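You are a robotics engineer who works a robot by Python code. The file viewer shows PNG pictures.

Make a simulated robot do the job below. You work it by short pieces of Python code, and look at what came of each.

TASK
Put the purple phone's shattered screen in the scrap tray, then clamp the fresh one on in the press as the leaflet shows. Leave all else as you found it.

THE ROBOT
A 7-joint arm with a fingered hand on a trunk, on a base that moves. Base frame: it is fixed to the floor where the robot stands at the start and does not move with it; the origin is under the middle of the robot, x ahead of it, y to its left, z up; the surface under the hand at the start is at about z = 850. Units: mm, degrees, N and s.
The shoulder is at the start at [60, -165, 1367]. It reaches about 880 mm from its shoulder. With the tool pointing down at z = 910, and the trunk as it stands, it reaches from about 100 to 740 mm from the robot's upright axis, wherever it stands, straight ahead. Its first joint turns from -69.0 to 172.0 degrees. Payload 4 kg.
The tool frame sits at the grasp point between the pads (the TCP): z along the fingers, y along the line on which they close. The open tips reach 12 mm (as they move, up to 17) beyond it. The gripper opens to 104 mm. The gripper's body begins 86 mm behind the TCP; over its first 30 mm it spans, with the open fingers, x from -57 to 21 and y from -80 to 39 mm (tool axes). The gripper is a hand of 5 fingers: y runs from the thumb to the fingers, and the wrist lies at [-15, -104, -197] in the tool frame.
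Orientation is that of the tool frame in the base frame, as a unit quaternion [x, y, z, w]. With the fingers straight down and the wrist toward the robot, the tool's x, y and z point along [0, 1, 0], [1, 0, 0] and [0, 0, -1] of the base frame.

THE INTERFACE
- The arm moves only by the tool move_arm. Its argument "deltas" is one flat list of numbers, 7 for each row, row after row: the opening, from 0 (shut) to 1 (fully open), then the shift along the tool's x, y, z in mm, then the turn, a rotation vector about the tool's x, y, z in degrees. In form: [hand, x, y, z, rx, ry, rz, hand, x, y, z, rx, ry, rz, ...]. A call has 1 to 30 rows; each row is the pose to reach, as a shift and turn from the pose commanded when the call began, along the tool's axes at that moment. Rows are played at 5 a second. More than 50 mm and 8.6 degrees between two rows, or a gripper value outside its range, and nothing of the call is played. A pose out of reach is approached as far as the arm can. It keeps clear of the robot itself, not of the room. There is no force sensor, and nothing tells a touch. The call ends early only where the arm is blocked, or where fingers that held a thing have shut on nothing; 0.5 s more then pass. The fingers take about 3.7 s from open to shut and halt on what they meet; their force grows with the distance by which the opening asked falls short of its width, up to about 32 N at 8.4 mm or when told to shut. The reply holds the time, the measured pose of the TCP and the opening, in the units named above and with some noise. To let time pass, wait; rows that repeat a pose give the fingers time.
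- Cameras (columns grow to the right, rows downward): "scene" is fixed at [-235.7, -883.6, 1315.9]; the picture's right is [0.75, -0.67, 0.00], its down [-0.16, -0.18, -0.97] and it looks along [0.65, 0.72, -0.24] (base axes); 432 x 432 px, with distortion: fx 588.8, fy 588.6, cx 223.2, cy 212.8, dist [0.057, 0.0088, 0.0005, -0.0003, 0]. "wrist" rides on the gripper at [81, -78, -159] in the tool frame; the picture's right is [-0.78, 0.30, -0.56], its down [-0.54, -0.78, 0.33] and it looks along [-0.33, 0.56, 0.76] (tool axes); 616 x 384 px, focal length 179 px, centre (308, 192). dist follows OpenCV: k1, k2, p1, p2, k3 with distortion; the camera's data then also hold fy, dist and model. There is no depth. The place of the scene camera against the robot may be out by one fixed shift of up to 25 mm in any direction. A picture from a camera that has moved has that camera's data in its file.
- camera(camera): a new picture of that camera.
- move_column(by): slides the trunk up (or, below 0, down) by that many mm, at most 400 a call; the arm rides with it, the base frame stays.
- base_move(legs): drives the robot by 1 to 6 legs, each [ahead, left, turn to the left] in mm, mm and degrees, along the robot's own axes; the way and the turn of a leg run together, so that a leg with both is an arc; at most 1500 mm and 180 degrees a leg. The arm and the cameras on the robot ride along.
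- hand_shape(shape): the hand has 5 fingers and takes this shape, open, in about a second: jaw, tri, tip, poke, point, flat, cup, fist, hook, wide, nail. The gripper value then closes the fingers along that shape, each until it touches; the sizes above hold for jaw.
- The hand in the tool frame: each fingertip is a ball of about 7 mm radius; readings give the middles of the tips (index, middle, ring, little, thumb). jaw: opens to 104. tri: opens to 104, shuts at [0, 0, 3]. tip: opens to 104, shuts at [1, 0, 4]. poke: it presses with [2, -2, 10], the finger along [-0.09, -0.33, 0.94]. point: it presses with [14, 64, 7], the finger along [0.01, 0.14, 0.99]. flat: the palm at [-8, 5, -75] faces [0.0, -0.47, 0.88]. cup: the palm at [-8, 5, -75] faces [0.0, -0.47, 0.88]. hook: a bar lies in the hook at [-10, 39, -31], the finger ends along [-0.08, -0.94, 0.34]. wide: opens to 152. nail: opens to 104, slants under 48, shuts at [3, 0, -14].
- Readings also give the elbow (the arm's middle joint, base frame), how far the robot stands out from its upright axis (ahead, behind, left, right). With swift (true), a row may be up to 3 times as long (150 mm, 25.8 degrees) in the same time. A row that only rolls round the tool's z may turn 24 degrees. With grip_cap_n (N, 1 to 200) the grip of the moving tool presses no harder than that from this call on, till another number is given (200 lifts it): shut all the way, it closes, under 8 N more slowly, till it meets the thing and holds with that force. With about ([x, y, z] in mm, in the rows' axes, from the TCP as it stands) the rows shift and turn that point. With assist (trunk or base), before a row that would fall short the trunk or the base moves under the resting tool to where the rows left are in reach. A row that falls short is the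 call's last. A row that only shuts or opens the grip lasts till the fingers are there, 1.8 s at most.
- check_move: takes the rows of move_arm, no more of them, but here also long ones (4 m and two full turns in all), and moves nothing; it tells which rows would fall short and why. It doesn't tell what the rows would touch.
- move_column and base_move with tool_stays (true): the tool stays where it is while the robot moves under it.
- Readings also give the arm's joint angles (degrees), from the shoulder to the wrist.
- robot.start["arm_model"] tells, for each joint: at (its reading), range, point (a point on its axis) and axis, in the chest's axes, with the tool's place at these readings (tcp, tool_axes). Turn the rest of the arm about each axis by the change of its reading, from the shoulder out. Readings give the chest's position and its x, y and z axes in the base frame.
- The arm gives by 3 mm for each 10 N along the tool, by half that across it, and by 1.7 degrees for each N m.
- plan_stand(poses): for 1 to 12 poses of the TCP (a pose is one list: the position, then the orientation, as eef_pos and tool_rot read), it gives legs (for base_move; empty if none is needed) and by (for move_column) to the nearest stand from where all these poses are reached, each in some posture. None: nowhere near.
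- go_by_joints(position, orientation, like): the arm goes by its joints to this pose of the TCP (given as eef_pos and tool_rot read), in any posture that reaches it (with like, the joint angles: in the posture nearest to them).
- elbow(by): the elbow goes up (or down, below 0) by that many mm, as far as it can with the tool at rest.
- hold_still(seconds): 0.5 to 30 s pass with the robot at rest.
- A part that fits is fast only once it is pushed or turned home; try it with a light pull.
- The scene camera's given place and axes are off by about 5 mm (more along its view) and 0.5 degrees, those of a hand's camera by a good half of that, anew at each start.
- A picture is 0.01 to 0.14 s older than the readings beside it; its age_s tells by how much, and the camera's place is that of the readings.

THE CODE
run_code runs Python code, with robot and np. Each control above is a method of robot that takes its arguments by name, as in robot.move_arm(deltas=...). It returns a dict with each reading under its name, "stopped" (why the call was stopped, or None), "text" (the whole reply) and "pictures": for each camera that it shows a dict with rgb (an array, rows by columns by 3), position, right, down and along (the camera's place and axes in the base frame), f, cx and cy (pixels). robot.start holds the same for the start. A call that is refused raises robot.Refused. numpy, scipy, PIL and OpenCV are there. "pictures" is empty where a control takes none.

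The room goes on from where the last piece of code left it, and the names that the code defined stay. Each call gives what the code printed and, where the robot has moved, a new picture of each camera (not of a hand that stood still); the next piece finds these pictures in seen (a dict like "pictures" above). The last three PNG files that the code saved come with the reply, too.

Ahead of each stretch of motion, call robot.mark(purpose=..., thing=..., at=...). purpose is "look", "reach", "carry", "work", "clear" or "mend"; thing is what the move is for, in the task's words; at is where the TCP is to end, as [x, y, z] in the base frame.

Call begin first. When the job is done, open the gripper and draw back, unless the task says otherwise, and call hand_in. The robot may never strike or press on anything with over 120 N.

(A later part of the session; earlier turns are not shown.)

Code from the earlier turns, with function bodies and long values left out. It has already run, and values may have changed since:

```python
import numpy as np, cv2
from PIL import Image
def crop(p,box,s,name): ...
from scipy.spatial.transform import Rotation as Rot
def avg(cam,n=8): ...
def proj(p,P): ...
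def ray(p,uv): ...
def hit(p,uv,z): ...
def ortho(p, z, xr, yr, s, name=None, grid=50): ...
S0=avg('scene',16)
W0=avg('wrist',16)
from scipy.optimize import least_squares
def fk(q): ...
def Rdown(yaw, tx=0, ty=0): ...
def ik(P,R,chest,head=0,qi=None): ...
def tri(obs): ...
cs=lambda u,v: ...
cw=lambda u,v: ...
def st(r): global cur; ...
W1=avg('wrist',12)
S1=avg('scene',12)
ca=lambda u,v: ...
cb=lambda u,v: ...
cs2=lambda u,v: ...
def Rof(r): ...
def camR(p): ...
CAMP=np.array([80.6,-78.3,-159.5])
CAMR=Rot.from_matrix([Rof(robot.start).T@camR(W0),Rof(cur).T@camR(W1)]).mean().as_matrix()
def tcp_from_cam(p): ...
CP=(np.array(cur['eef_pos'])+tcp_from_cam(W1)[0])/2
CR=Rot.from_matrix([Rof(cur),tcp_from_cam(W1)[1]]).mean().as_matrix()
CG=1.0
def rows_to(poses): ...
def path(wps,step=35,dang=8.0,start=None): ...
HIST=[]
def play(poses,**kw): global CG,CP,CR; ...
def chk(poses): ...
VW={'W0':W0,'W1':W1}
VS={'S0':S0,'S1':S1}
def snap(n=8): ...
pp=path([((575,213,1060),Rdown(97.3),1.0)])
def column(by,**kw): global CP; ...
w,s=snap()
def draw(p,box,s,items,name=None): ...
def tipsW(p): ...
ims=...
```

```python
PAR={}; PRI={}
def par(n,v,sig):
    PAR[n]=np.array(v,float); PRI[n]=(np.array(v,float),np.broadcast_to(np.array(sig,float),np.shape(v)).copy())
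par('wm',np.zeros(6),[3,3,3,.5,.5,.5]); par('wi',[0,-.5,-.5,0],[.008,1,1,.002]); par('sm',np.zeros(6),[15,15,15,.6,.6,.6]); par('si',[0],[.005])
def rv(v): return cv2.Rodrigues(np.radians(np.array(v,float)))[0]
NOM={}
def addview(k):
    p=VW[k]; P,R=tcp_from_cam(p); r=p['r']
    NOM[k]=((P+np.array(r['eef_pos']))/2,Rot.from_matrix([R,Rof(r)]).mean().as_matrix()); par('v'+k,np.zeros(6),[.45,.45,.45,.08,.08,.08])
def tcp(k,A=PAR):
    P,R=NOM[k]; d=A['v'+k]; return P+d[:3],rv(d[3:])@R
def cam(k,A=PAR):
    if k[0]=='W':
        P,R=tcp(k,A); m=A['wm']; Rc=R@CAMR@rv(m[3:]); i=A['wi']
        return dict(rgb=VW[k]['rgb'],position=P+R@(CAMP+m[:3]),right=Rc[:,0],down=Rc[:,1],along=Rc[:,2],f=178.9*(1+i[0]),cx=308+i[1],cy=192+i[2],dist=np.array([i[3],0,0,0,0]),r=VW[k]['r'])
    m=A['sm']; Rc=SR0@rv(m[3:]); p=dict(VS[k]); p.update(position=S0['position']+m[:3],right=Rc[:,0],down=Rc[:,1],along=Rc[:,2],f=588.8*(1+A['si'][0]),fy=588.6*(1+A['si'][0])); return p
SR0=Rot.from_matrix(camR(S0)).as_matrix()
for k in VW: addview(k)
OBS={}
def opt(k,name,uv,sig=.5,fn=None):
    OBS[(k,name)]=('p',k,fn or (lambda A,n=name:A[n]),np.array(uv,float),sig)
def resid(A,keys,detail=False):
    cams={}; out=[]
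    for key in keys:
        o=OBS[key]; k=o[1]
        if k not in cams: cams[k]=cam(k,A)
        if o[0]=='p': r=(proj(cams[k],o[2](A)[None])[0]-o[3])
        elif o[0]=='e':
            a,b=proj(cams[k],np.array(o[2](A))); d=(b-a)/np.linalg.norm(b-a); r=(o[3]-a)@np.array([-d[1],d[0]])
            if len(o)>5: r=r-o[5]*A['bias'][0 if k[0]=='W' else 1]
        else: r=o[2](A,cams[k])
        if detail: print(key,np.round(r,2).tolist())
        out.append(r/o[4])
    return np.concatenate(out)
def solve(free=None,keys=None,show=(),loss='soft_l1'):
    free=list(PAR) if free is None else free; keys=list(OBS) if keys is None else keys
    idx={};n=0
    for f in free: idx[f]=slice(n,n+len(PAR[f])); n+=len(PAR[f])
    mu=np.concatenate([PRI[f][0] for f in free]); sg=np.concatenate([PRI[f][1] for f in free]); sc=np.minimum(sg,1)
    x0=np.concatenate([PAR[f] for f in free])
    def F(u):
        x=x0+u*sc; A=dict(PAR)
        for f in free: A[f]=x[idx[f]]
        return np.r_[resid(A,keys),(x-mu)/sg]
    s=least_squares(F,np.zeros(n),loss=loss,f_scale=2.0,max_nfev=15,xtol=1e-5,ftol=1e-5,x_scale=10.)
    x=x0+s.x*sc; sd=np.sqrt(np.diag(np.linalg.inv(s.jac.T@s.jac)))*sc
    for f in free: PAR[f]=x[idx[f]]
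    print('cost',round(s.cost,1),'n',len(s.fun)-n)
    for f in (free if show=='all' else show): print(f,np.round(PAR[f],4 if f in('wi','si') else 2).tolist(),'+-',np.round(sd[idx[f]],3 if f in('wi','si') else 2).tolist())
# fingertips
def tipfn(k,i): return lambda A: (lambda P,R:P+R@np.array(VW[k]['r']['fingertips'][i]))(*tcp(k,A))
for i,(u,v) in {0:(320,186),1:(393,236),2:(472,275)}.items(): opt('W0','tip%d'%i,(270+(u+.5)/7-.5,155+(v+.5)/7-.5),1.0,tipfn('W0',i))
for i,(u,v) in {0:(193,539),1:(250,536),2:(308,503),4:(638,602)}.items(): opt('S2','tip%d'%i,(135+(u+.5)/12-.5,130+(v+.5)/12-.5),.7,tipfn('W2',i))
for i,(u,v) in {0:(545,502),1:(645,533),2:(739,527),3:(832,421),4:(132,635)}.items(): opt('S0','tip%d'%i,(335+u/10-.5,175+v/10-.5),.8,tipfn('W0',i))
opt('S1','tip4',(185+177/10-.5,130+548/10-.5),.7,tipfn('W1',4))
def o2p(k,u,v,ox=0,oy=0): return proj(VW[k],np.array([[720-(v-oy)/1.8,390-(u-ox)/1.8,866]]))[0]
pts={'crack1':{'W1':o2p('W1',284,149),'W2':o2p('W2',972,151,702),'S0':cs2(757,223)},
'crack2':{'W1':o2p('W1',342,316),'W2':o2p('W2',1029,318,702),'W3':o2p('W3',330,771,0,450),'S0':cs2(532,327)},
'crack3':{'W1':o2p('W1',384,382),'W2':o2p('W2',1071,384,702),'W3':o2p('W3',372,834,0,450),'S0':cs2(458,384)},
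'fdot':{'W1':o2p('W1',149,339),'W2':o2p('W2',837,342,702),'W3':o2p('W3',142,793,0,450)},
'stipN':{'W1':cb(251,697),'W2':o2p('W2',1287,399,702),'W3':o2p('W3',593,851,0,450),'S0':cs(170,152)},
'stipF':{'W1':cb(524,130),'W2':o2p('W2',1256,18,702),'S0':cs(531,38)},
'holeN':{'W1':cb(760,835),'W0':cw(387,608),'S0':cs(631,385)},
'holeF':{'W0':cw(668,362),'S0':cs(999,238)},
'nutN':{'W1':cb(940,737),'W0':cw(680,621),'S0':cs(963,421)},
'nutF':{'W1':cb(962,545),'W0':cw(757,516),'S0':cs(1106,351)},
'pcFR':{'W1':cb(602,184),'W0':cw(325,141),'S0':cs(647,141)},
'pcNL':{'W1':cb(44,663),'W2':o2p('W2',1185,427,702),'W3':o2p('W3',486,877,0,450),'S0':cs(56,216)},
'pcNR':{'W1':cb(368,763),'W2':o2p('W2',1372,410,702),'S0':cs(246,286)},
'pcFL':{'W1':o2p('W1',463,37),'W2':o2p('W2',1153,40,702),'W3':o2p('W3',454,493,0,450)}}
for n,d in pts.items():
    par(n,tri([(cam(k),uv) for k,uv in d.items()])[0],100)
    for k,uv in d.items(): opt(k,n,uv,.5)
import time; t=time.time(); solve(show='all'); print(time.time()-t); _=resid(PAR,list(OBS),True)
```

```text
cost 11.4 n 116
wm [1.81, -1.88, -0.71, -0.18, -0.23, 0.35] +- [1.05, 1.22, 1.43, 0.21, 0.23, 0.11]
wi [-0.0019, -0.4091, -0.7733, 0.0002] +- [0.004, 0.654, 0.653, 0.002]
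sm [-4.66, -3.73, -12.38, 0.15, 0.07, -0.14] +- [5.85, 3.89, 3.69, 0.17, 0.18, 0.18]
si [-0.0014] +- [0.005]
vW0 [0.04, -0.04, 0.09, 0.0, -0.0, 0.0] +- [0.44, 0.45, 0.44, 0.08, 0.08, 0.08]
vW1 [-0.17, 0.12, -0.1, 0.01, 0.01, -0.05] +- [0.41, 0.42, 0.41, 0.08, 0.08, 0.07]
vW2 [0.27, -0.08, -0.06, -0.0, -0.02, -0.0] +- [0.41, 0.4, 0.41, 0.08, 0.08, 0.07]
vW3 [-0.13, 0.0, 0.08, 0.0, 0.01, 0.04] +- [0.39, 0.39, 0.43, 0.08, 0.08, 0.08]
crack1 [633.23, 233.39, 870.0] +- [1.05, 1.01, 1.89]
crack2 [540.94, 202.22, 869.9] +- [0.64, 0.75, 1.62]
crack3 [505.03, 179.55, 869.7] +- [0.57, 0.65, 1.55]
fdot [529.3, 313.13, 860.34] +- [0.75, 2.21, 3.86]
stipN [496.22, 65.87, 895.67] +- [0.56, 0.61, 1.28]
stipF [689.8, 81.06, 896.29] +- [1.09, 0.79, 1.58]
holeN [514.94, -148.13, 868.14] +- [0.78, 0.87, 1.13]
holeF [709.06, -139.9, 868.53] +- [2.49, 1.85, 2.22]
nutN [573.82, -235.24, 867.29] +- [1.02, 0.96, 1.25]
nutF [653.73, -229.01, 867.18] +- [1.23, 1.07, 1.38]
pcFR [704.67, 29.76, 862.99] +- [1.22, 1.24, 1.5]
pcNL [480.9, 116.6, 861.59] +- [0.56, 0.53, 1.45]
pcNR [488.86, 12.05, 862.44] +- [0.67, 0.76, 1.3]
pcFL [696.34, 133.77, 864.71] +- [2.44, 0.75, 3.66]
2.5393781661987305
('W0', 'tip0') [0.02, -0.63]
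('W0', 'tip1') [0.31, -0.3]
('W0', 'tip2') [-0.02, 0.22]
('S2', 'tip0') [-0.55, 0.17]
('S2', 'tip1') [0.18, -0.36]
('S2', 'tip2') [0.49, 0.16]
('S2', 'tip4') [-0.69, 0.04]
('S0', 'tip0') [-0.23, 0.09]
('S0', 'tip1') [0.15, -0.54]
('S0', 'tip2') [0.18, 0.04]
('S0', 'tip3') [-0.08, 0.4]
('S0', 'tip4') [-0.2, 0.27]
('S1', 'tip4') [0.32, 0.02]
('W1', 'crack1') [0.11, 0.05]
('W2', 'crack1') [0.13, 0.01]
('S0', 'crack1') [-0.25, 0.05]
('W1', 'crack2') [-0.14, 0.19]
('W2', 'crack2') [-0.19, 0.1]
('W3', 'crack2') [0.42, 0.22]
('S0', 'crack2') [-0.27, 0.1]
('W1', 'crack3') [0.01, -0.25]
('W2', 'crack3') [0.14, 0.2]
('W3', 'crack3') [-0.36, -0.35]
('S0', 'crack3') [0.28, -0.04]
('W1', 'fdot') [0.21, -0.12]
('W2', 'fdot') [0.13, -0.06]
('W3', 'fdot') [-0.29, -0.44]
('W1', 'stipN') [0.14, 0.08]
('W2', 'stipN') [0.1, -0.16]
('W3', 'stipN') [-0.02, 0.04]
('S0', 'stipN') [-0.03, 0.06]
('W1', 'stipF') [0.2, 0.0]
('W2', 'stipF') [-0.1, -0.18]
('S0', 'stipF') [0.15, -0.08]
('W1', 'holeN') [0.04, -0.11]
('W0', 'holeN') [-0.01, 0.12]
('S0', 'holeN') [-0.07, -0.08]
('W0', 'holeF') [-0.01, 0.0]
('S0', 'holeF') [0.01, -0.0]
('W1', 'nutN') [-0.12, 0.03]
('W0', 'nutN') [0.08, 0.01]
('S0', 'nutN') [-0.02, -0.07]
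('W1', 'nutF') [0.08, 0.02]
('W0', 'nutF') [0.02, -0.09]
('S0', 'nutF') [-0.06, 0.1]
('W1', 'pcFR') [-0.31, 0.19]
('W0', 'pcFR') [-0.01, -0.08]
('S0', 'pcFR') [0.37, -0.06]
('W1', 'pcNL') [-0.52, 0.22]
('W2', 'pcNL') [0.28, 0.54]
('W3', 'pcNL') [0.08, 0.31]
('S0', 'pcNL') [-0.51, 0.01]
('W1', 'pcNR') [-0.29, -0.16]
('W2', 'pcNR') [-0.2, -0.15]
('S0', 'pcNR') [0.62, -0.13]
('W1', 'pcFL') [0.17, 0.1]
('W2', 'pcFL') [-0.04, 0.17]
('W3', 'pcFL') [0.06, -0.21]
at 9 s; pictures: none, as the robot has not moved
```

```python
from scipy.ndimage import map_coordinates, gaussian_filter1d
par('bias',[0,0],[.15,.15])
def corners(v,bottom=False):
    cx,cy,z,a,L,W,t=v[:7]; a=np.radians(a); u=np.array([np.cos(a),np.sin(a),0]); w=np.array([-np.sin(a),np.cos(a),0]); c=np.array([cx,cy,z-(t if bottom else 0)])
    return np.array([c+u*L/2+w*W/2,c+u*L/2-w*W/2,c-u*L/2-w*W/2,c-u*L/2+w*W/2])  # FL FR NR NL
SIDE={'F':(0,1),'R':(1,2),'N':(2,3),'L':(3,0)}
def samp(im,uv): return np.stack([map_coordinates(im[...,c].astype(float),[uv[...,1],uv[...,0]],order=3,mode='nearest') for c in range(3)],-1)
COL={'bright':lambda c:c.mean(-1),'dark':lambda c:-c.mean(-1),'purple':lambda c:c[...,2]-c[...,1],'orange':lambda c:c[...,0]-c[...,2],'blue':lambda c:c[...,2]-c[...,0],'nogreen':lambda c:-c[...,1],'red':lambda c:c[...,0]-c[...,1]}
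def findedge(c,A,B,inside,col,rng=2.5,tr=(.1,.9),n=24,ming=6):
    a,b,ci=proj(c,np.array([A,B,inside])); d=(b-a)/np.linalg.norm(b-a); nn=np.array([-d[1],d[0]]); sg=-np.sign((ci-a)@nn); no=nn*sg
    uv=proj(c,A+np.outer(np.linspace(*tr,n),B-A)); H,Wd=c['rgb'].shape[:2]
    uv=uv[(uv[:,0]>4)&(uv[:,0]<Wd-5)&(uv[:,1]>4)&(uv[:,1]<H-5)]
    if len(uv)<4: return None
    s=np.arange(-rng-1,rng+1.01,.1); pr=COL[col](samp(c['rgb'],uv[:,None]+s[None,:,None]*no)); g=-gaussian_filter1d(pr,4,axis=1,order=1)*10
    g=g[:,10:-10]; s=s[10:-10]; j=g.argmax(1); gm=g.max(1); ok=(j>0)&(j<len(s)-1)&(gm>max(ming,.45*np.percentile(gm,80)))
    if ok.sum()<4: return None
    x=(uv-a)@d; x,y=x[ok],s[j[ok]]; best=None
    for i in range(len(x)):
        for k in range(i+2,len(x)):
            m=(y[k]-y[i])/(x[k]-x[i]); e=np.minimum((y-y[i]-m*(x-x[i]))**2,.16)
            if abs(m)<.12 and (best is None or e.sum()<best[0]): best=(e.sum(),e<.16)
    if best is None or best[1].sum()<4: return None
    x,y=x[best[1]],y[best[1]]; f=np.polyfit(x,y,1); xe=np.array([x.min(),x.max()])
    return a+np.outer(xe,d)+np.outer(np.polyval(f,xe),no),sg,len(x)
def oedge(k,name,side,col,bottom=False,sig=.2,cf=None,tag='',**kw):
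    cf=cf or (lambda A,bt:corners(A[name],bt))
    c=cam(k); C=cf(PAR,bottom); i,j=SIDE[side]; ins=C.mean(0)
    if kw.pop('up',False): ins=(C[i]+C[j])/2+[0,0,10]
    e=findedge(c,C[i],C[j],ins,col,**kw); key=(k,name+side+('b' if bottom else '')+tag)
    if e is None: OBS.pop(key,None); print('no edge',key); return
    OBS[key]=('e',k,lambda A:cf(A,bottom)[[i,j]],e[0],sig,e[1]*{'bright':1,'dark':-1,'nogreen':-1}.get(col,0))
def facing(k,C,side):
    i,j=SIDE[side]; m=(C[i]+C[j])/2; return (cam(k)['position']-m)@(m-C.mean(0))>0
def osil(k,name,sides,col,cf=None,**kw):
    C=cf(PAR,False) if cf else corners(PAR[name])
    for s in sides: oedge(k,name,s,col,bottom=facing(k,C,s),cf=cf,**kw)
sg=[20,20,10,5,10,10,2]
par('press',[593,73.2,862.3,4.5,217,105,10],sg); par('old',[571.5,215,869.8,7.2,160,72,3],sg); par('phone',[585,208,866.8,1.2,162,75,7],[20,20,10,5,3,3,2]); par('fresh',[603,324,860,11.5,160,72,3],sg)
par('pad',[607,-43.5,862,7.7,160,73,4],sg); par('plate',[612,-144,868.3,2.5,217,78,8],sg)
def alledges():
    for k in('W1','W2','W3'):
        for s in {'W1':'FRNL','W2':'FRNL','W3':'FNL'}[k]: oedge(k,'press',s,'bright')
        osil(k,'old','NL','dark'); osil(k,'fresh','RNL' if k!='W3' else 'N','nogreen')
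        osil(k,'phone','R','purple',sig=.3)
    for k in('W1','W2'):
        osil(k,'fresh','F','nogreen'); osil(k,'phone','F','purple',sig=.3); osil(k,'old','FR','dark',sig=.3)
    osil('W3','fresh','R','nogreen',tr=(.4,.95)); osil('W3','fresh','L','nogreen',tr=(.05,.3)); osil('W3','old','R','dark',tr=(.6,.93))
    for s in 'FR': oedge('W0','press',s,'bright')
    osil('W0','pad','FRNL','orange',sig=.3); osil('W1','pad','RNL','orange',sig=.3); osil('W0','plate','FRNL','blue',sig=.3); osil('W1','plate','RN','blue',sig=.3)
    for s in 'FRNL': oedge('S0','press',s,'bright',rng=1.5,ming=3)
    osil('S0','pad','FL','orange',rng=1.5,sig=.3); osil('S0','plate','FLRN','blue',rng=1.5,sig=.3)
    for s in 'RN': oedge('S0','pad',s,'bright',rng=1.5,sig=.3)
    osil('S0','fresh','FL','dark',rng=2); osil('S0','phone','R','purple',rng=2,sig=.3)
for it in range(2):
    alledges(); solve(show=['wm','wi','sm','bias','press','old','phone','fresh','pad','plate','crack2','stipN','stipF','holeN','holeF'] if it else ())
def show(k,box,s,name,objs=(),extra=()):
    it=[]
    for o in objs: it+=[('poly',corners(PAR[o])),('poly',corners(PAR[o],True),(0,200,255))]
    for key,o in OBS.items():
        if o[1]==k and o[0]=='e': it.append(('px',o[3]))
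    return draw(cam(k),box,s,it+list(extra),name)
ALL=['press','old','phone','fresh','pad','plate']
show('S0',(110,225,270,300),8,'a.png',ALL); show('W3',(190,135,360,310),6,'b.png',ALL); show('W1',(10,110,380,384),3.5,'c.png',ALL);
```

```text
no edge ('W1', 'freshL')
no edge ('W0', 'padL')
no edge ('S0', 'plateL')
cost 77.1 n 246
cost 39.7 n 256
wm [2.14, -2.76, -0.58, -0.14, -0.13, 0.38] +- [0.65, 0.89, 1.18, 0.13, 0.17, 0.08]
wi [-0.0011, -0.5078, -0.5671, -0.0001] +- [0.003, 0.47, 0.358, 0.001]
sm [-0.2, -3.52, -11.89, 0.09, -0.06, -0.13] +- [4.73, 3.65, 2.35, 0.08, 0.14, 0.08]
bias [0.23, 0.11] +- [0.11, 0.08]
press [593.12, 73.07, 863.09, 4.46, 216.19, 104.3, 10.0] +- [0.45, 0.43, 0.75, 0.11, 0.58, 0.38, 2.0]
old [572.98, 215.36, 869.39, 7.5, 161.32, 73.89, 3.81] +- [0.52, 0.61, 1.41, 0.13, 0.83, 0.58, 1.62]
phone [584.83, 207.29, 867.73, 1.49, 162.0, 75.01, 7.31] +- [1.83, 1.58, 2.12, 0.18, 2.99, 2.99, 1.91]
fresh [600.71, 325.83, 862.43, 10.93, 163.45, 73.31, 3.08] +- [0.66, 0.89, 1.13, 0.14, 0.77, 0.64, 1.16]
pad [604.29, -42.32, 864.32, 7.51, 160.68, 74.07, 3.33] +- [0.56, 0.52, 0.76, 0.18, 0.68, 0.57, 0.87]
plate [612.03, -144.04, 869.0, 2.46, 213.53, 74.81, 8.75] +- [0.69, 0.59, 0.86, 0.17, 0.92, 0.62, 0.73]
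crack2 [541.0, 202.28, 869.78] +- [0.61, 0.73, 1.52]
stipN [496.06, 65.65, 895.71] +- [0.46, 0.53, 1.21]
stipF [689.83, 80.86, 896.23] +- [1.04, 0.72, 1.42]
holeN [515.28, -148.03, 868.16] +- [0.68, 0.71, 1.04]
holeF [709.25, -139.9, 868.64] +- [2.17, 1.52, 1.93]
at 9 s; pictures: a.png, b.png, c.png
```

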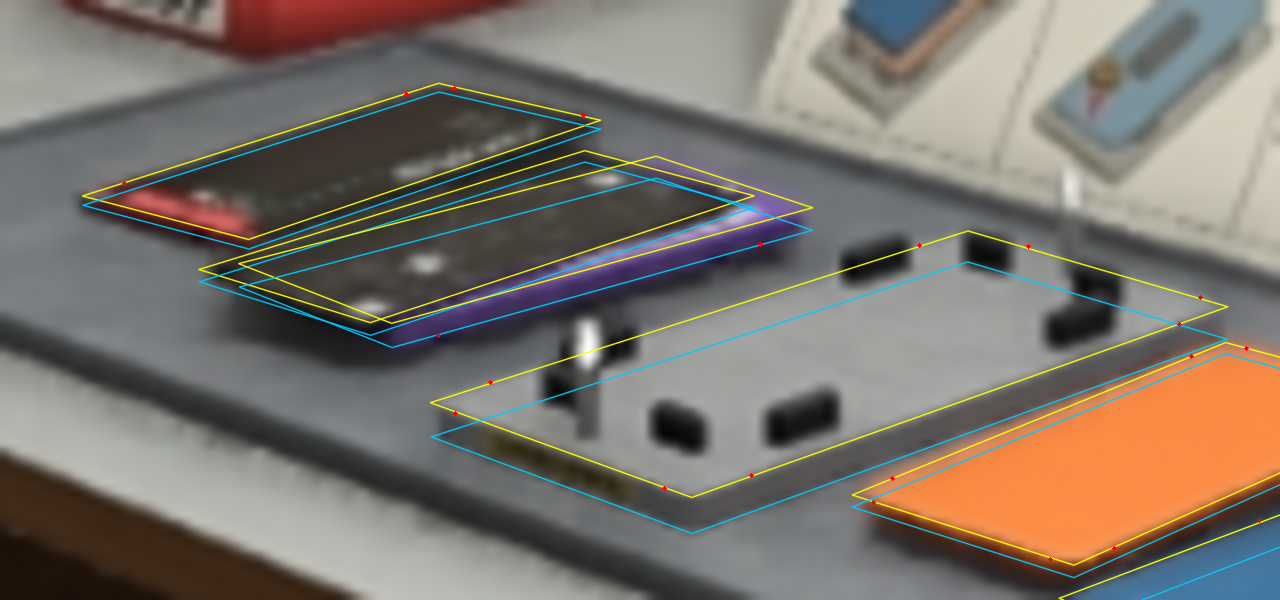

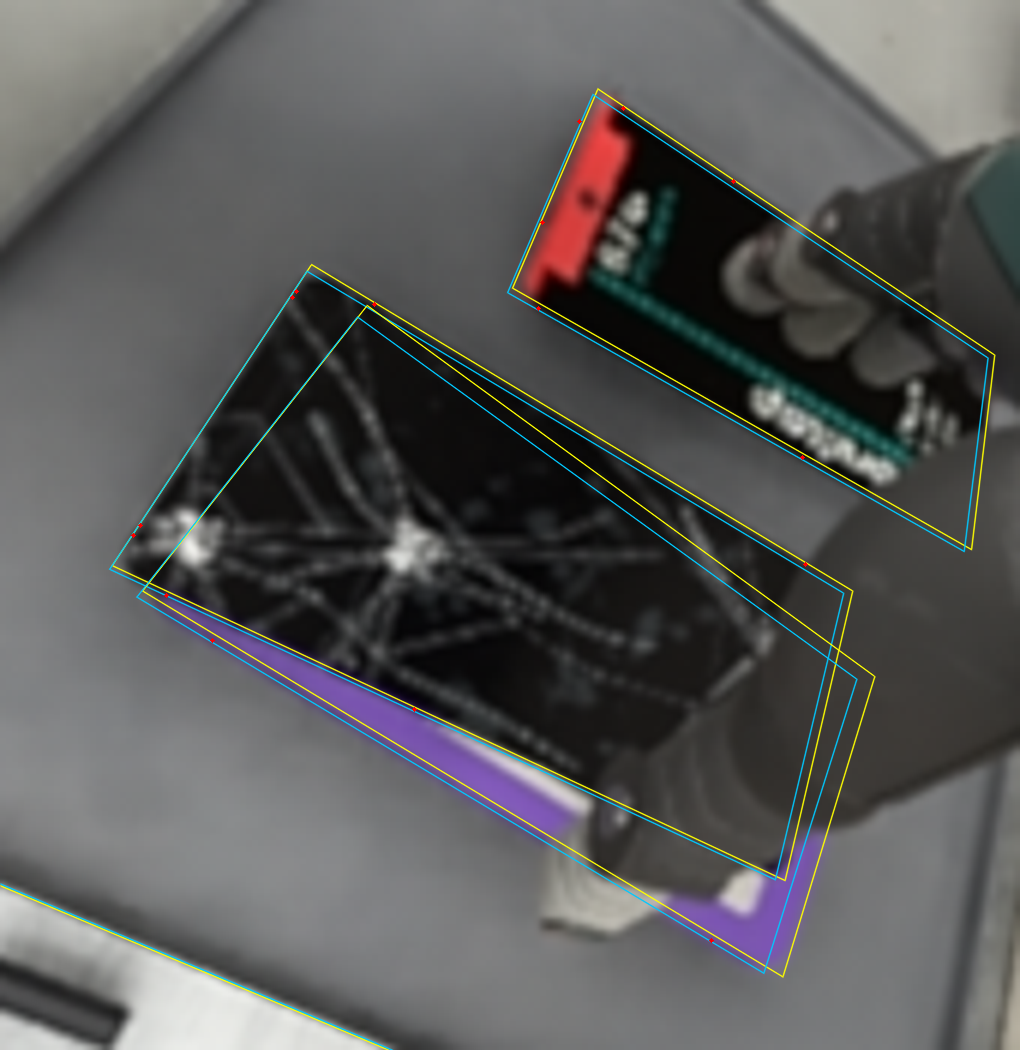

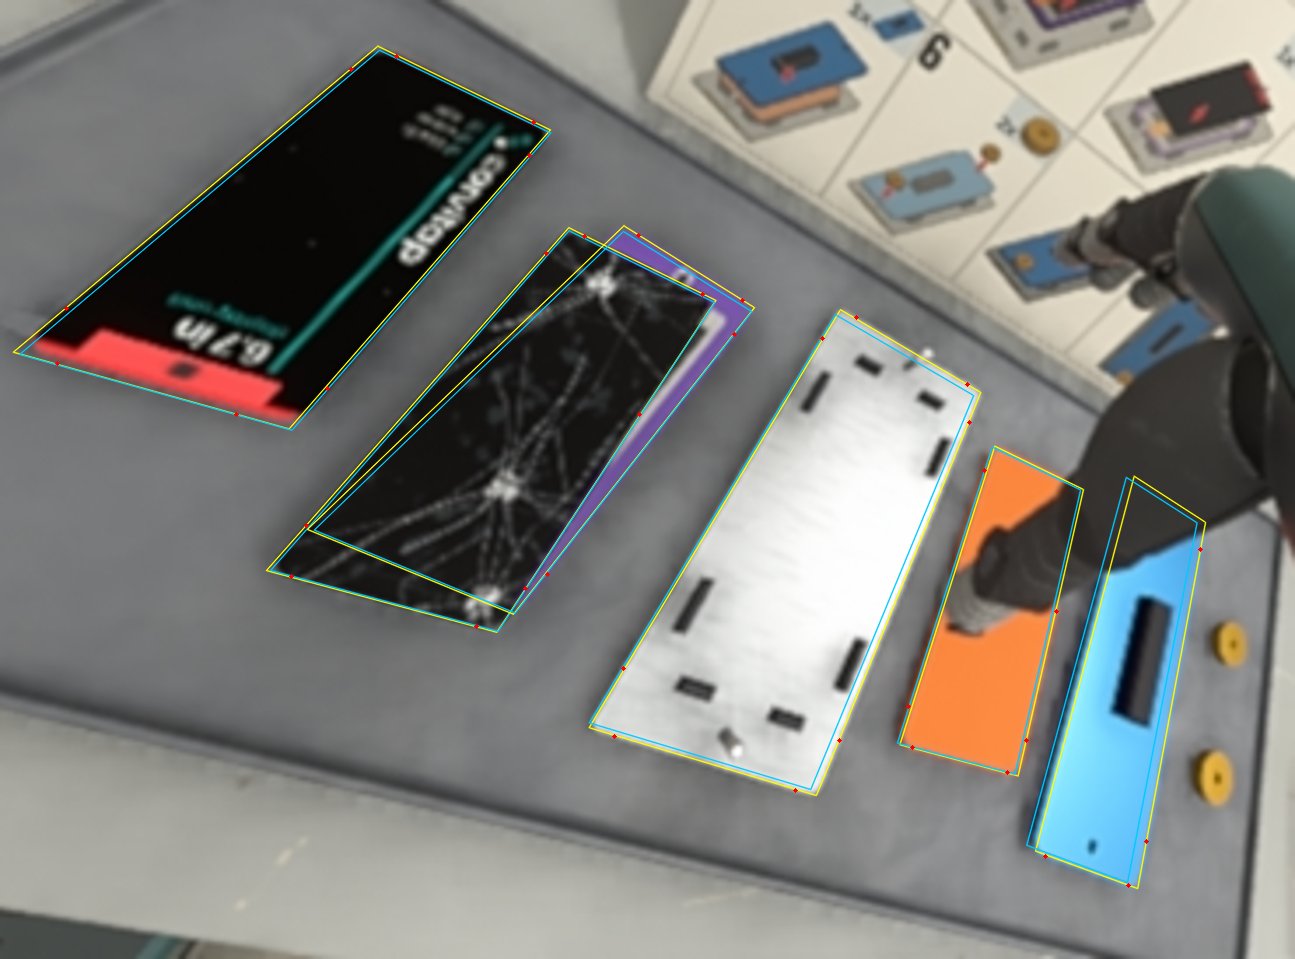

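```python
def shape(s):
    global CG
    r=st(robot.hand_shape(shape=s)); CG=1.0; print('  tips',r['fingertips']); HIST.append((CP.copy(),CR.copy(),r)); return r
# re-base the commanded pose on the averaged readings
CP=np.mean([tcp('W2')[0]-[0,0,130],tcp('W3')[0]],0); CR=Rot.from_matrix([tcp('W2')[1],tcp('W3')[1]]).mean().as_matrix(); print(CP)
robot.mark(purpose='reach',thing="purple phone's shattered screen",at=[573.5,207.5,875])
shape('tri')
play(path([((573.5,208,886),Rdown(97.5),0.95)],step=16))
w,s=snap(); addview('W4')
def balls(k,r=7):
    kk='W'+k[1:]; P,R=tcp(kk); return [('ball',P+R@np.array(t),r) for t in VW[kk]['r']['fingertips']]
show('S4',(110,205,270,300),8,'a.png',['old','phone'],balls('S4')); show('W4',(190,110,400,320),5,'b.png',ALL,balls('W4'));
```

```text
[573.9 214.4 931.4]
t 9.6 pos [572.1, 213.7, 931.2] rot [-0.062, 0.998, 0.001, -0.003] w 102.0 stopped None
  q [42.6, 60.0, -42.9, 92.7, 103.2, -81.9, -70.9] base [78.0, 419.8, 4.5] chest [78.7, 416.6, 1236.5]
  tips [[8.3, 58.4, 2.8], [-8.6, 58.8, 3.7], [-24.4, -6.8, -53.0], [-35.9, -9.1, -55.9], [0.2, -59.3, 2.1]]
t 10.8 pos [573.0, 207.7, 885.3] rot [-0.067, 0.998, 0.002, 0.003] w 97.6 stopped None
  q [38.4, 58.8, -43.6, 89.3, 101.7, -78.5, -76.7] base [78.0, 419.8, 4.5] chest [78.6, 416.6, 1236.5]
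  rows 3 meas-cmd [-0.5 -0.3 -0.7] [0.25, -0.33, 0.18]
  tips [[8.9, 56.3, 4.1], [-8.4, 56.9, 4.3], [-25.2, -7.4, -54.5], [-37.6, -8.2, -61.3], [0.6, -57.0, 2.1]]
view 4
at 11 s; pictures: scene, wrist, a.png, b.png
```

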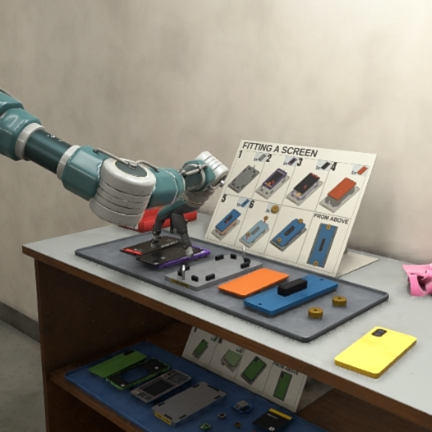

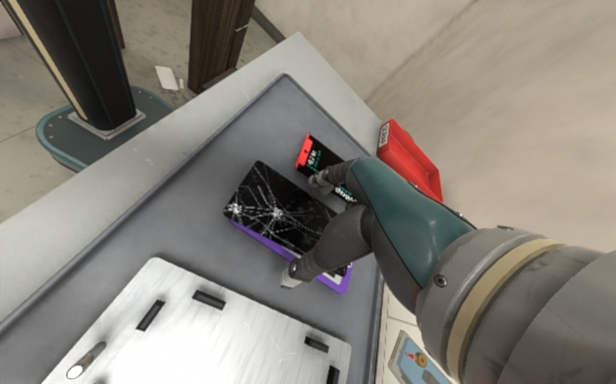

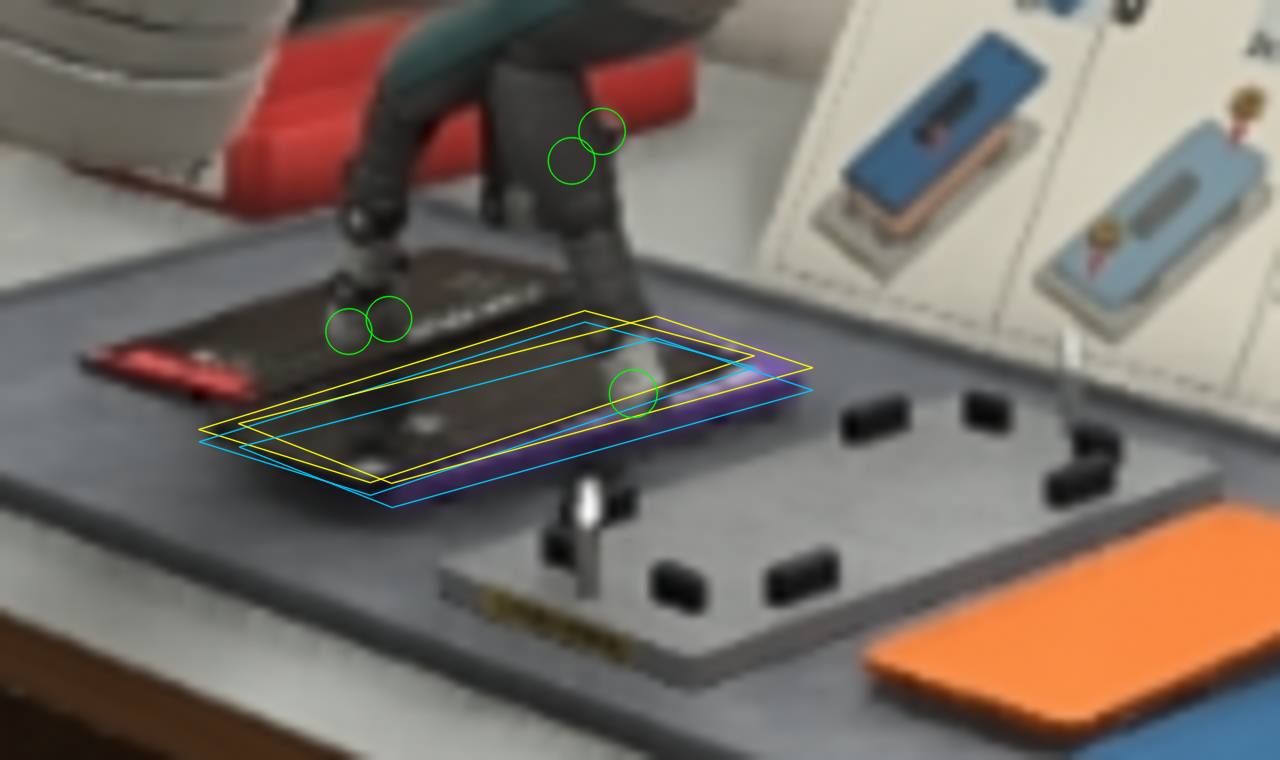

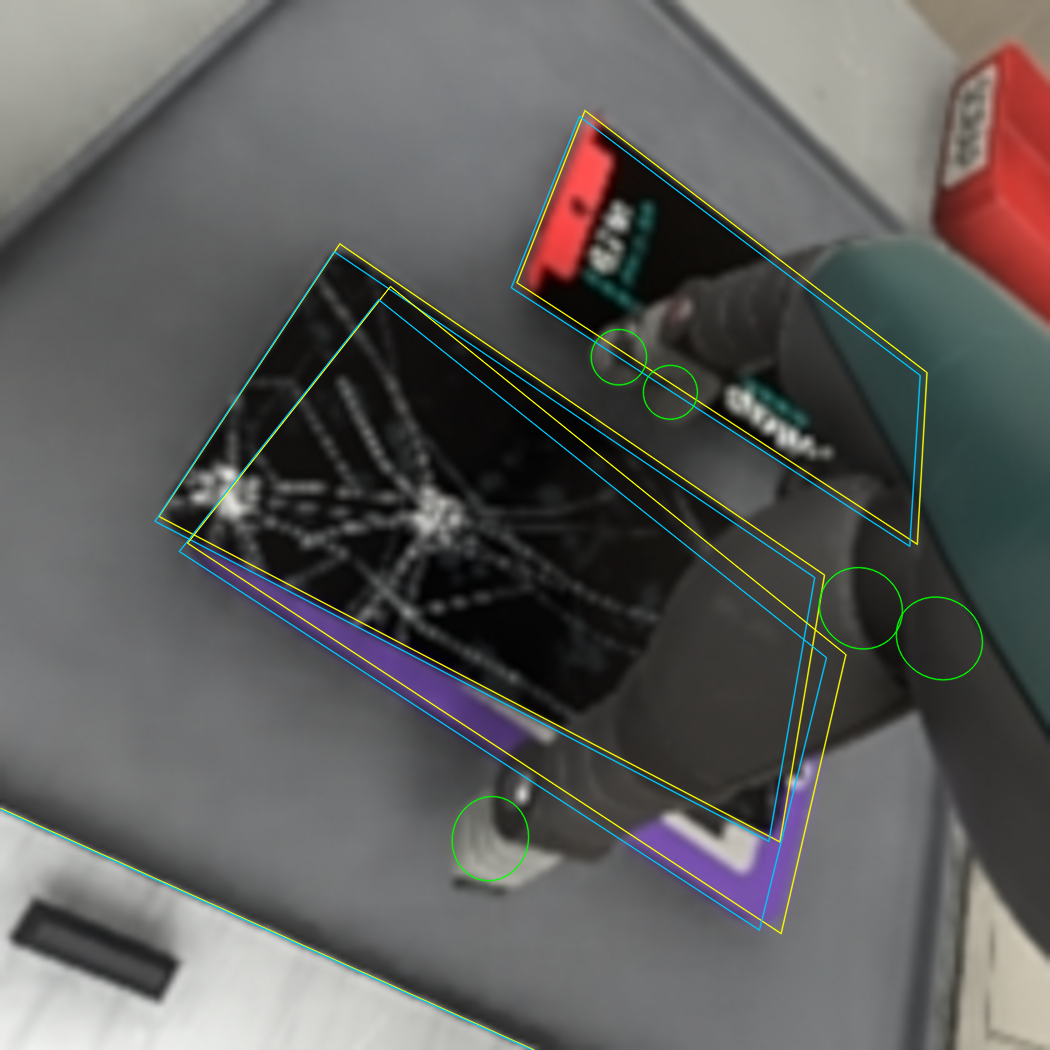

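```python
print(cur['elbow'])
k='W4'
for s_ in 'FNL': oedge(k,'press',s_,'bright')
osil(k,'old','N','dark'); osil(k,'old','L','dark',tr=(.08,.5)); osil(k,'old','R','dark',tr=(.6,.93)); osil(k,'fresh','N','nogreen'); osil(k,'fresh','L','nogreen',tr=(.06,.5)); osil(k,'phone','R','purple',sig=.3); osil(k,'phone','F','purple',sig=.3,tr=(.6,.9))
osil('W1','phone','L','purple',sig=.4,tr=(.93,.965),n=6)
opt(k,'crack2',(190+(436+.5)/5-.5,110+(516+.5)/5-.5),.7); opt(k,'crack3',(190+(228+.5)/5-.5,110+(491+.5)/5-.5),.7); opt(k,'fdot',(190+(578+.5)/5-.5,110+(206+.5)/5-.5),.5)
osil('S0','old','N','dark',rng=1.5,sig=.4,ming=2)
def tie(name,fn,sig): OBS[('tie',name)]=('c','S0',lambda A,c:np.atleast_1d(fn(A)),None,sig)
tie('cr',lambda A:np.array([A['crack%d'%i][2]-A['old'][2] for i in(1,2,3)]),.2)
tie('oldon',lambda A:A['old'][2]-A['old'][6]-A['phone'][2],.2)
tie('same',lambda A:np.array([A['old'][5]-A['fresh'][5],A['old'][6]-A['fresh'][6]]),.3)
tie('holes',lambda A:np.array([A['holeN'][2]-A['plate'][2],A['holeF'][2]-A['plate'][2],A['stipN'][2]-A['stipF'][2],A['nutN'][2]-A['nutF'][2]]),.2)
tie('risers',lambda A:np.array([A[n][2]-A[n][6]-A['phone'][2]+A['phone'][6] for n in('fresh','pad','plate')]),.7)
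par('tray',[752,522,878,7,200,100,28],[30,30,10,6,30,20,5]); tie('tray',lambda A:A['tray'][2]-A['tray'][6]-850.5,1)
tc=lambda i,b=False:(lambda A:corners(A['tray'],b)[i])
for i,uv in {3:(116.5,215.5),0:(170.5,203),1:(197,208.5),2:(142.5,221.3)}.items(): opt('S0','tray%d'%i,uv,1,tc(i))
opt('W1','tray1',(342/2.2,57/2.2),1.5,tc(1)); opt('W1','tray2',(72/2.2,155/2.2),2,tc(2)); opt('W3','tray3',(826/2.2,286/2.2),1,tc(3)); opt('W3','tray0',(929/2.2,386/2.2),1,tc(0)); opt('W4','tray3',(190+1012/5,110+42/5),1,tc(3)); opt('W4','tray0',(438,172),1,tc(0))
solve(show=['wm','wi','sm','bias','vW3','vW4']+ALL+['tray','stipN','stipF','holeN','holeF'])
print(tcp('W4')[0],CP)
show('S0',(105,195,225,280),10,'a.png',['tray']); show('W1',(0,0,200,120),5,'b.png',['tray']); show('W4',(350,100,470,220),7,'c.png',['tray']);
```

```text
[299.8, -9.9, 1098.3]
cost 62.1 n 320
wm [1.69, -2.44, -0.31, -0.15, -0.17, 0.37] +- [0.54, 0.74, 1.0, 0.12, 0.14, 0.08]
wi [-0.0021, -0.444, -0.4556, -0.0004] +- [0.003, 0.414, 0.322, 0.001]
sm [0.33, -3.58, -11.86, 0.09, -0.08, -0.09] +- [4.43, 3.6, 2.22, 0.07, 0.13, 0.07]
bias [0.25, 0.1] +- [0.1, 0.07]
vW3 [-0.45, 0.16, 0.5, 0.01, 0.03, 0.03] +- [0.31, 0.29, 0.32, 0.07, 0.07, 0.05]
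vW4 [0.21, 0.1, -0.04, -0.02, -0.03, 0.03] +- [0.31, 0.31, 0.34, 0.07, 0.07, 0.05]
press [593.0, 73.1, 863.11, 4.48, 216.02, 104.25, 10.0] +- [0.42, 0.42, 0.7, 0.1, 0.53, 0.34, 2.0]
old [572.9, 215.27, 869.41, 7.52, 161.35, 73.98, 2.89] +- [0.47, 0.53, 0.86, 0.12, 0.6, 0.41, 0.55]
phone [585.24, 207.59, 866.54, 1.49, 162.01, 75.03, 6.14] +- [1.64, 0.57, 0.88, 0.16, 2.99, 0.59, 0.62]
fresh [600.56, 325.69, 862.56, 10.99, 163.43, 73.64, 2.7] +- [0.6, 0.77, 0.89, 0.13, 0.65, 0.47, 0.54]
pad [604.21, -42.25, 864.32, 7.53, 160.55, 73.92, 3.67] +- [0.54, 0.49, 0.72, 0.17, 0.65, 0.5, 0.66]
plate [612.08, -143.97, 868.67, 2.49, 213.79, 75.04, 8.37] +- [0.65, 0.55, 0.79, 0.16, 0.86, 0.57, 0.6]
tray [768.67, 541.37, 882.94, 4.76, 216.53, 118.75, 32.28] +- [3.11, 4.33, 2.22, 0.72, 3.15, 3.44, 2.37]
stipN [496.09, 65.78, 895.93] +- [0.44, 0.49, 1.01]
stipF [689.9, 80.91, 895.94] +- [0.91, 0.71, 1.01]
holeN [515.21, -148.15, 868.63] +- [0.66, 0.69, 0.8]
holeF [709.06, -139.9, 868.67] +- [1.38, 1.05, 0.82]
[573.  207.5 885. ] [573.5 208.  886. ]
at 11 s; pictures: a.png, b.png, c.png
```

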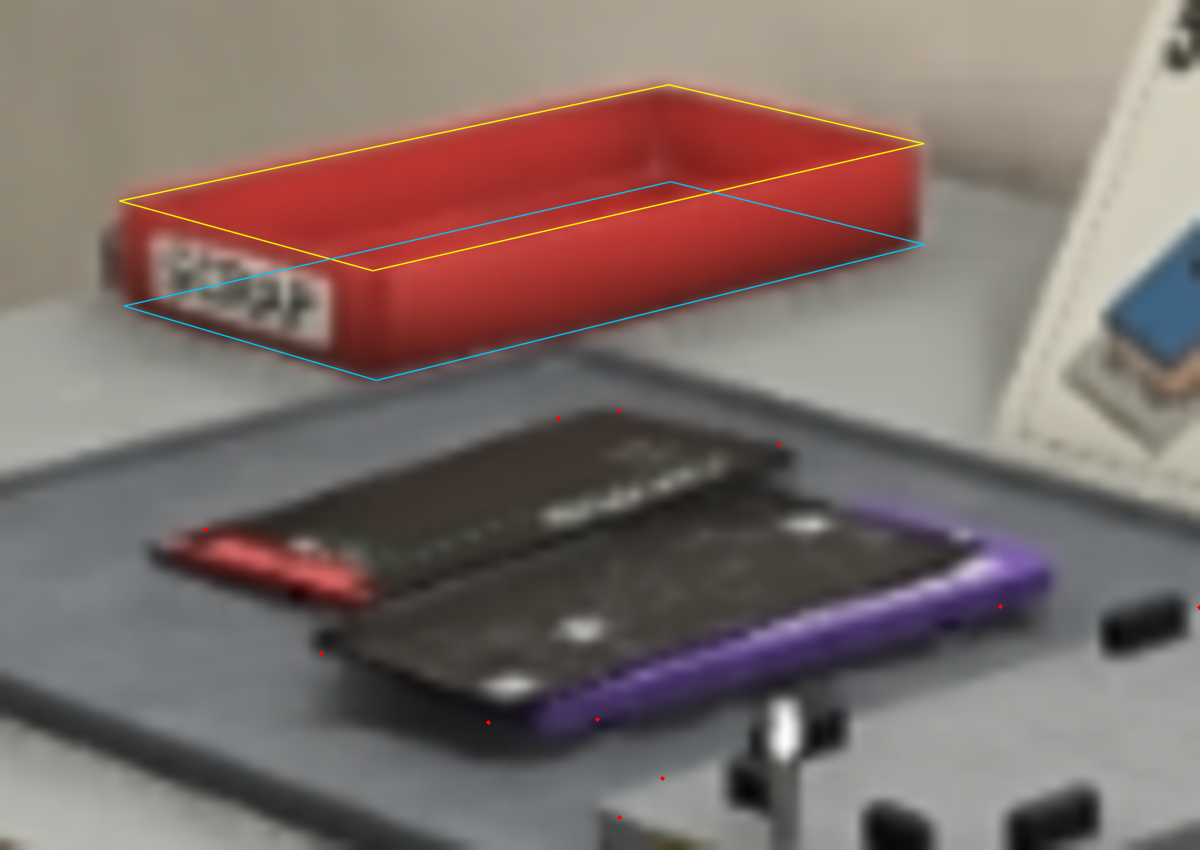

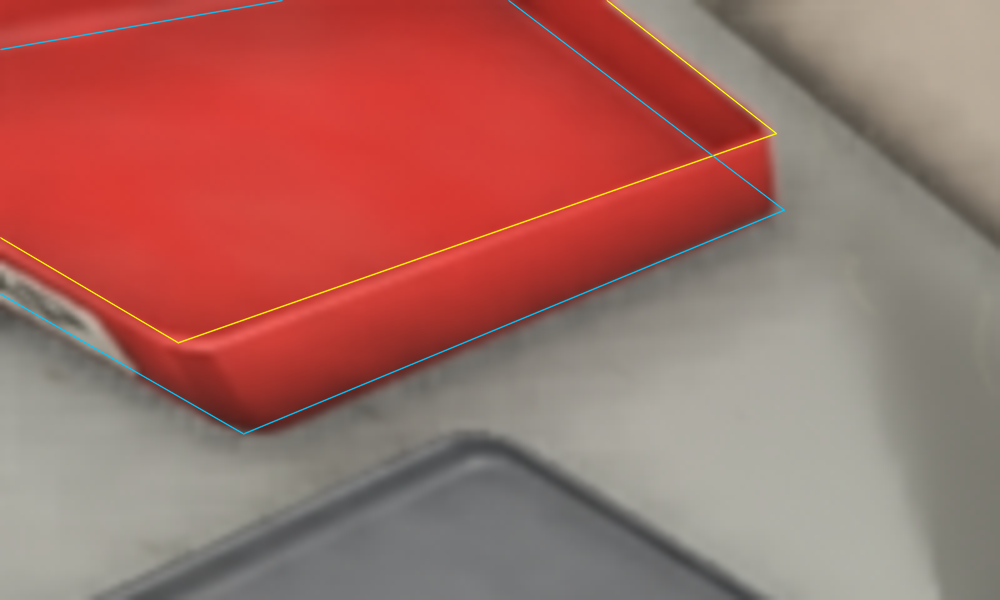

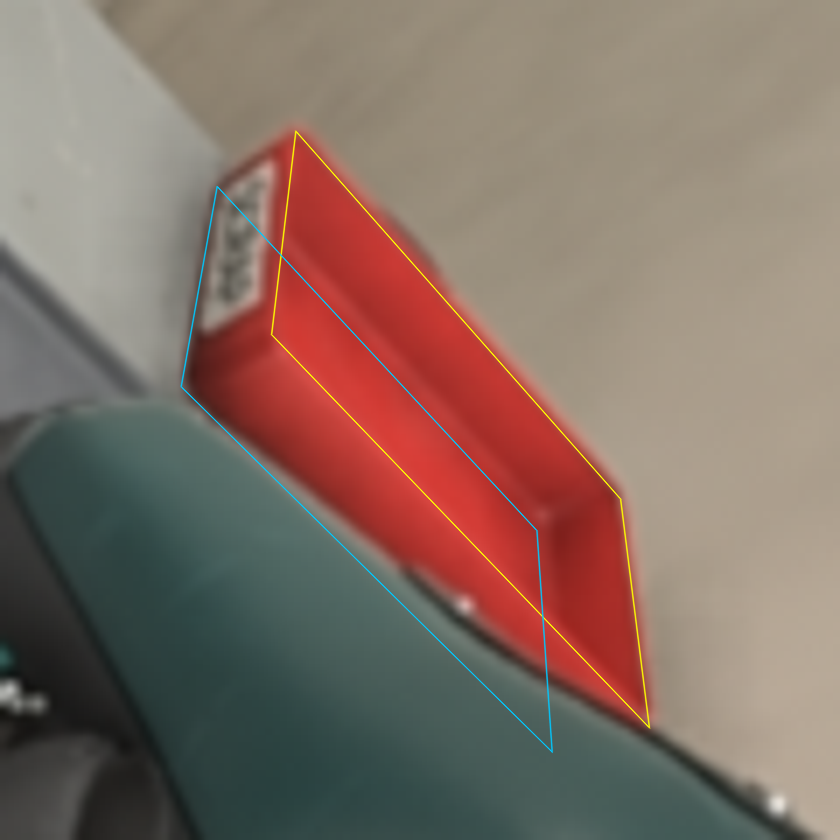

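```python
Rg=Rdown(97.5,-1.2)
play(path([((573.8,207.8,875.6),Rg,0.95,6),((573.8,207.8,875.6),Rg,0.80)]),grip_cap_n=6)
w,s=snap(); addview('W5')
P,R=tcp('W5'); print(P+np.array(cur['fingertips'])[[0,1,4]]@R.T)
show('S5',(110,205,230,290),10,'a.png',[],balls('S5')); show('W5',(205,140,375,310),6,'b.png',['old','phone'],balls('W5'));
```

```text
t 12.7 pos [574.3, 206.9, 875.3] rot [-0.065, 0.998, 0.01, 0.001] w 80.9 stopped None
  q [37.6, 58.1, -43.5, 87.6, 102.2, -78.0, -78.4] base [78.0, 419.8, 4.5] chest [78.7, 416.6, 1236.5]
  rows 3 meas-cmd [ 0.5 -0.9 -0.3] [-0.04, -0.2, -0.05]
  tips [[8.3, 46.3, 4.0], [-9.0, 45.9, 4.1], [-25.0, -7.0, -57.6], [-36.6, -7.9, -64.1], [0.0, -44.2, 3.5]]
view 5
[[560.1 252.  871.8]
 [577.3 253.9 871.8]
 [580.2 163.4 870.6]]
at 13 s; pictures: scene, wrist, a.png, b.png
```

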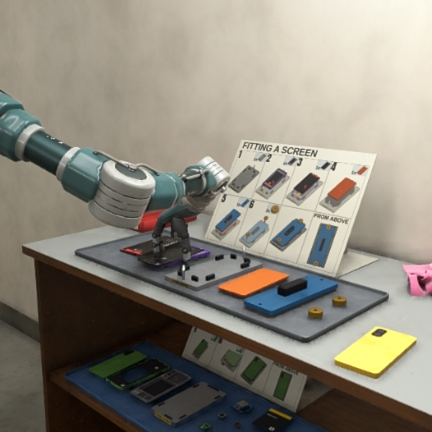

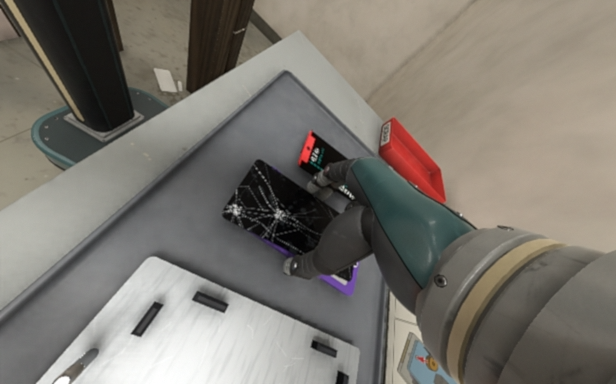

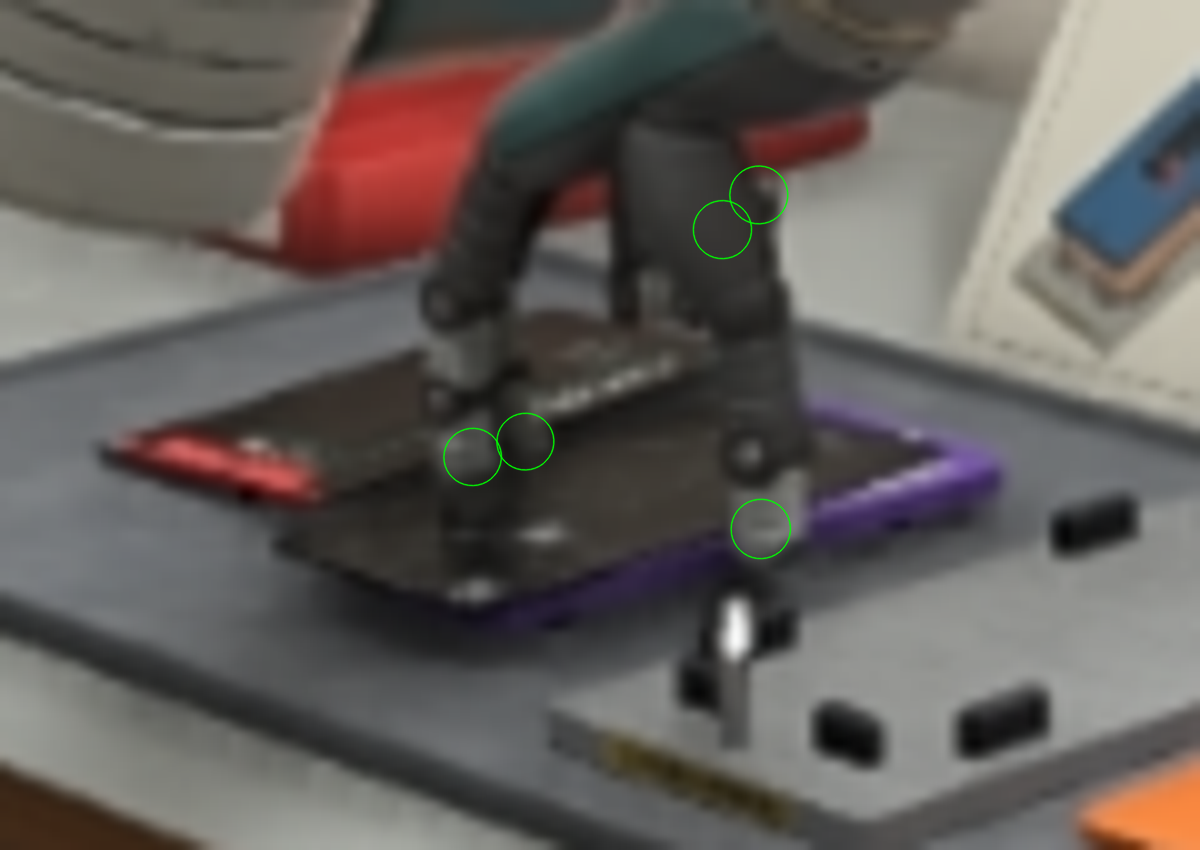

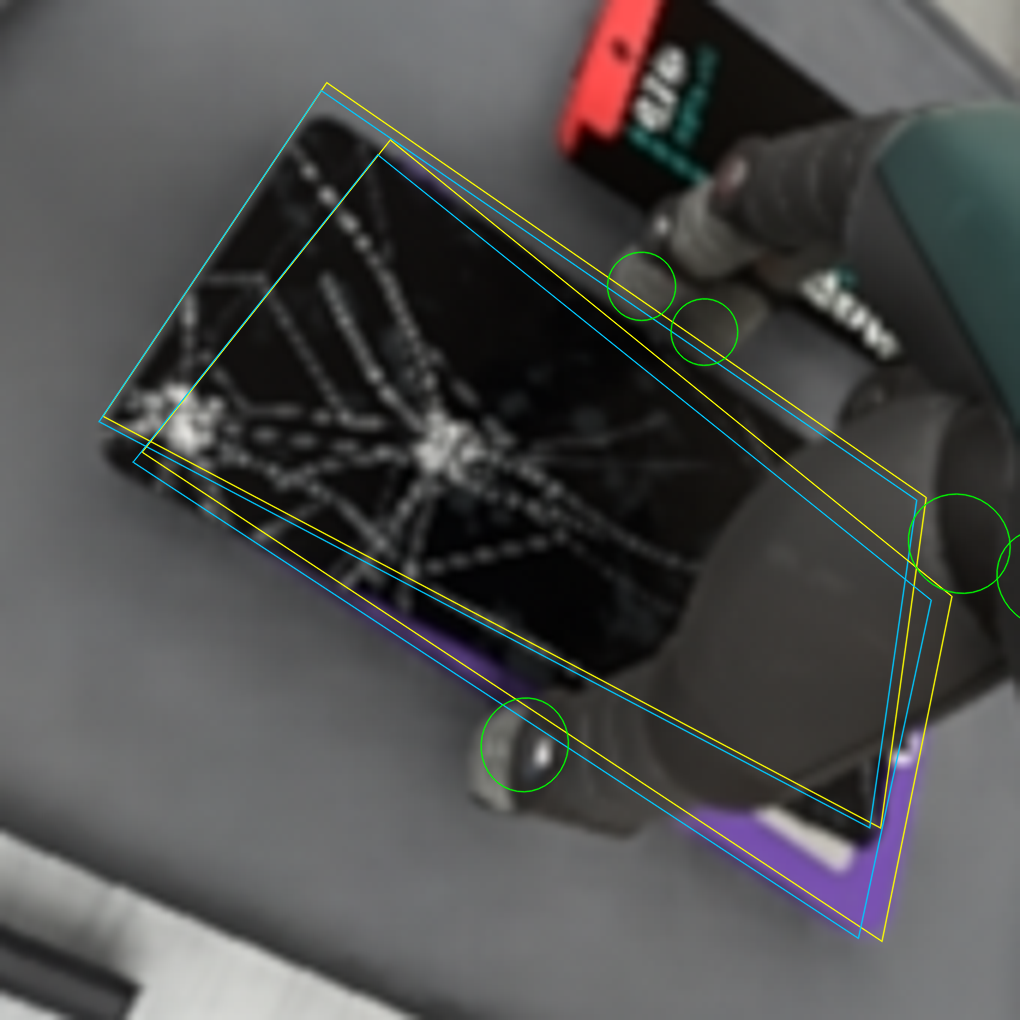

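```python
def newpose(new,old,v=None,sig=(20,20,.05,5)):
    x=PAR[old].copy()
    if v is not None: x[:len(v)]=v
    par(new,x,list(sig)+[.05,.05,.05])
def keysof(*ks): return [key for key in OBS if key[0] in ks]
k='W5'
newpose('old5','old',[573.5,209.8])
for it in range(2):
    for s_ in 'FNL': oedge(k,'press',s_,'bright')
    osil(k,'old5','N','dark'); osil(k,'old5','L','dark',tr=(.08,.45)); osil(k,'old5','R','dark',tr=(.6,.93),ming=3); osil(k,'fresh','N','nogreen'); osil(k,'fresh','L','nogreen',tr=(.06,.5)); osil(k,'phone','R','purple',sig=.3,tr=(.05,.25)); osil(k,'phone','F','purple',sig=.3,tr=(.6,.9))
    solve(['vW5','old5'],keysof(k),show='all')
P,R=tcp('W5'); print(P); print((corners(PAR['old5'])-P)@R); print((corners(PAR['phone'])-P)@R)
ortho(cam('W5'),869,(480,680),(130,300),5,'a.png',grid=10); crop(VS['S5'],(140,235,210,280),15,'b.png')
```

```text
cost 11.5 n 20
vW5 [-0.7, 0.39, -0.16, 0.01, -0.0, 0.01] +- [0.11, 0.1, 0.15, 0.06, 0.07, 0.04]
old5 [573.6, 210.65, 869.41, 7.85, 161.35, 73.98, 2.89] +- [0.18, 0.23, 0.05, 0.2, 0.05, 0.05, 0.05]
cost 10.5 n 20
vW5 [-0.72, 0.39, -0.17, 0.02, 0.0, 0.01] +- [0.11, 0.1, 0.15, 0.06, 0.07, 0.04]
old5 [573.59, 210.65, 869.41, 7.74, 161.35, 73.98, 2.89] +- [0.18, 0.21, 0.05, 0.19, 0.05, 0.05, 0.05]
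[573.6 207.5 874.8]
[[-80.9  40.2   6.5]
 [-81.1 -33.7   5. ]
 [ 80.2 -34.3   4.4]
 [ 80.5  39.7   5.9]]
[[-96.   27.1   9.1]
 [-88.1 -47.5   7.6]
 [ 73.  -30.4   7.4]
 [ 65.1  44.2   8.9]]
at 13 s; pictures: a.png, b.png
```

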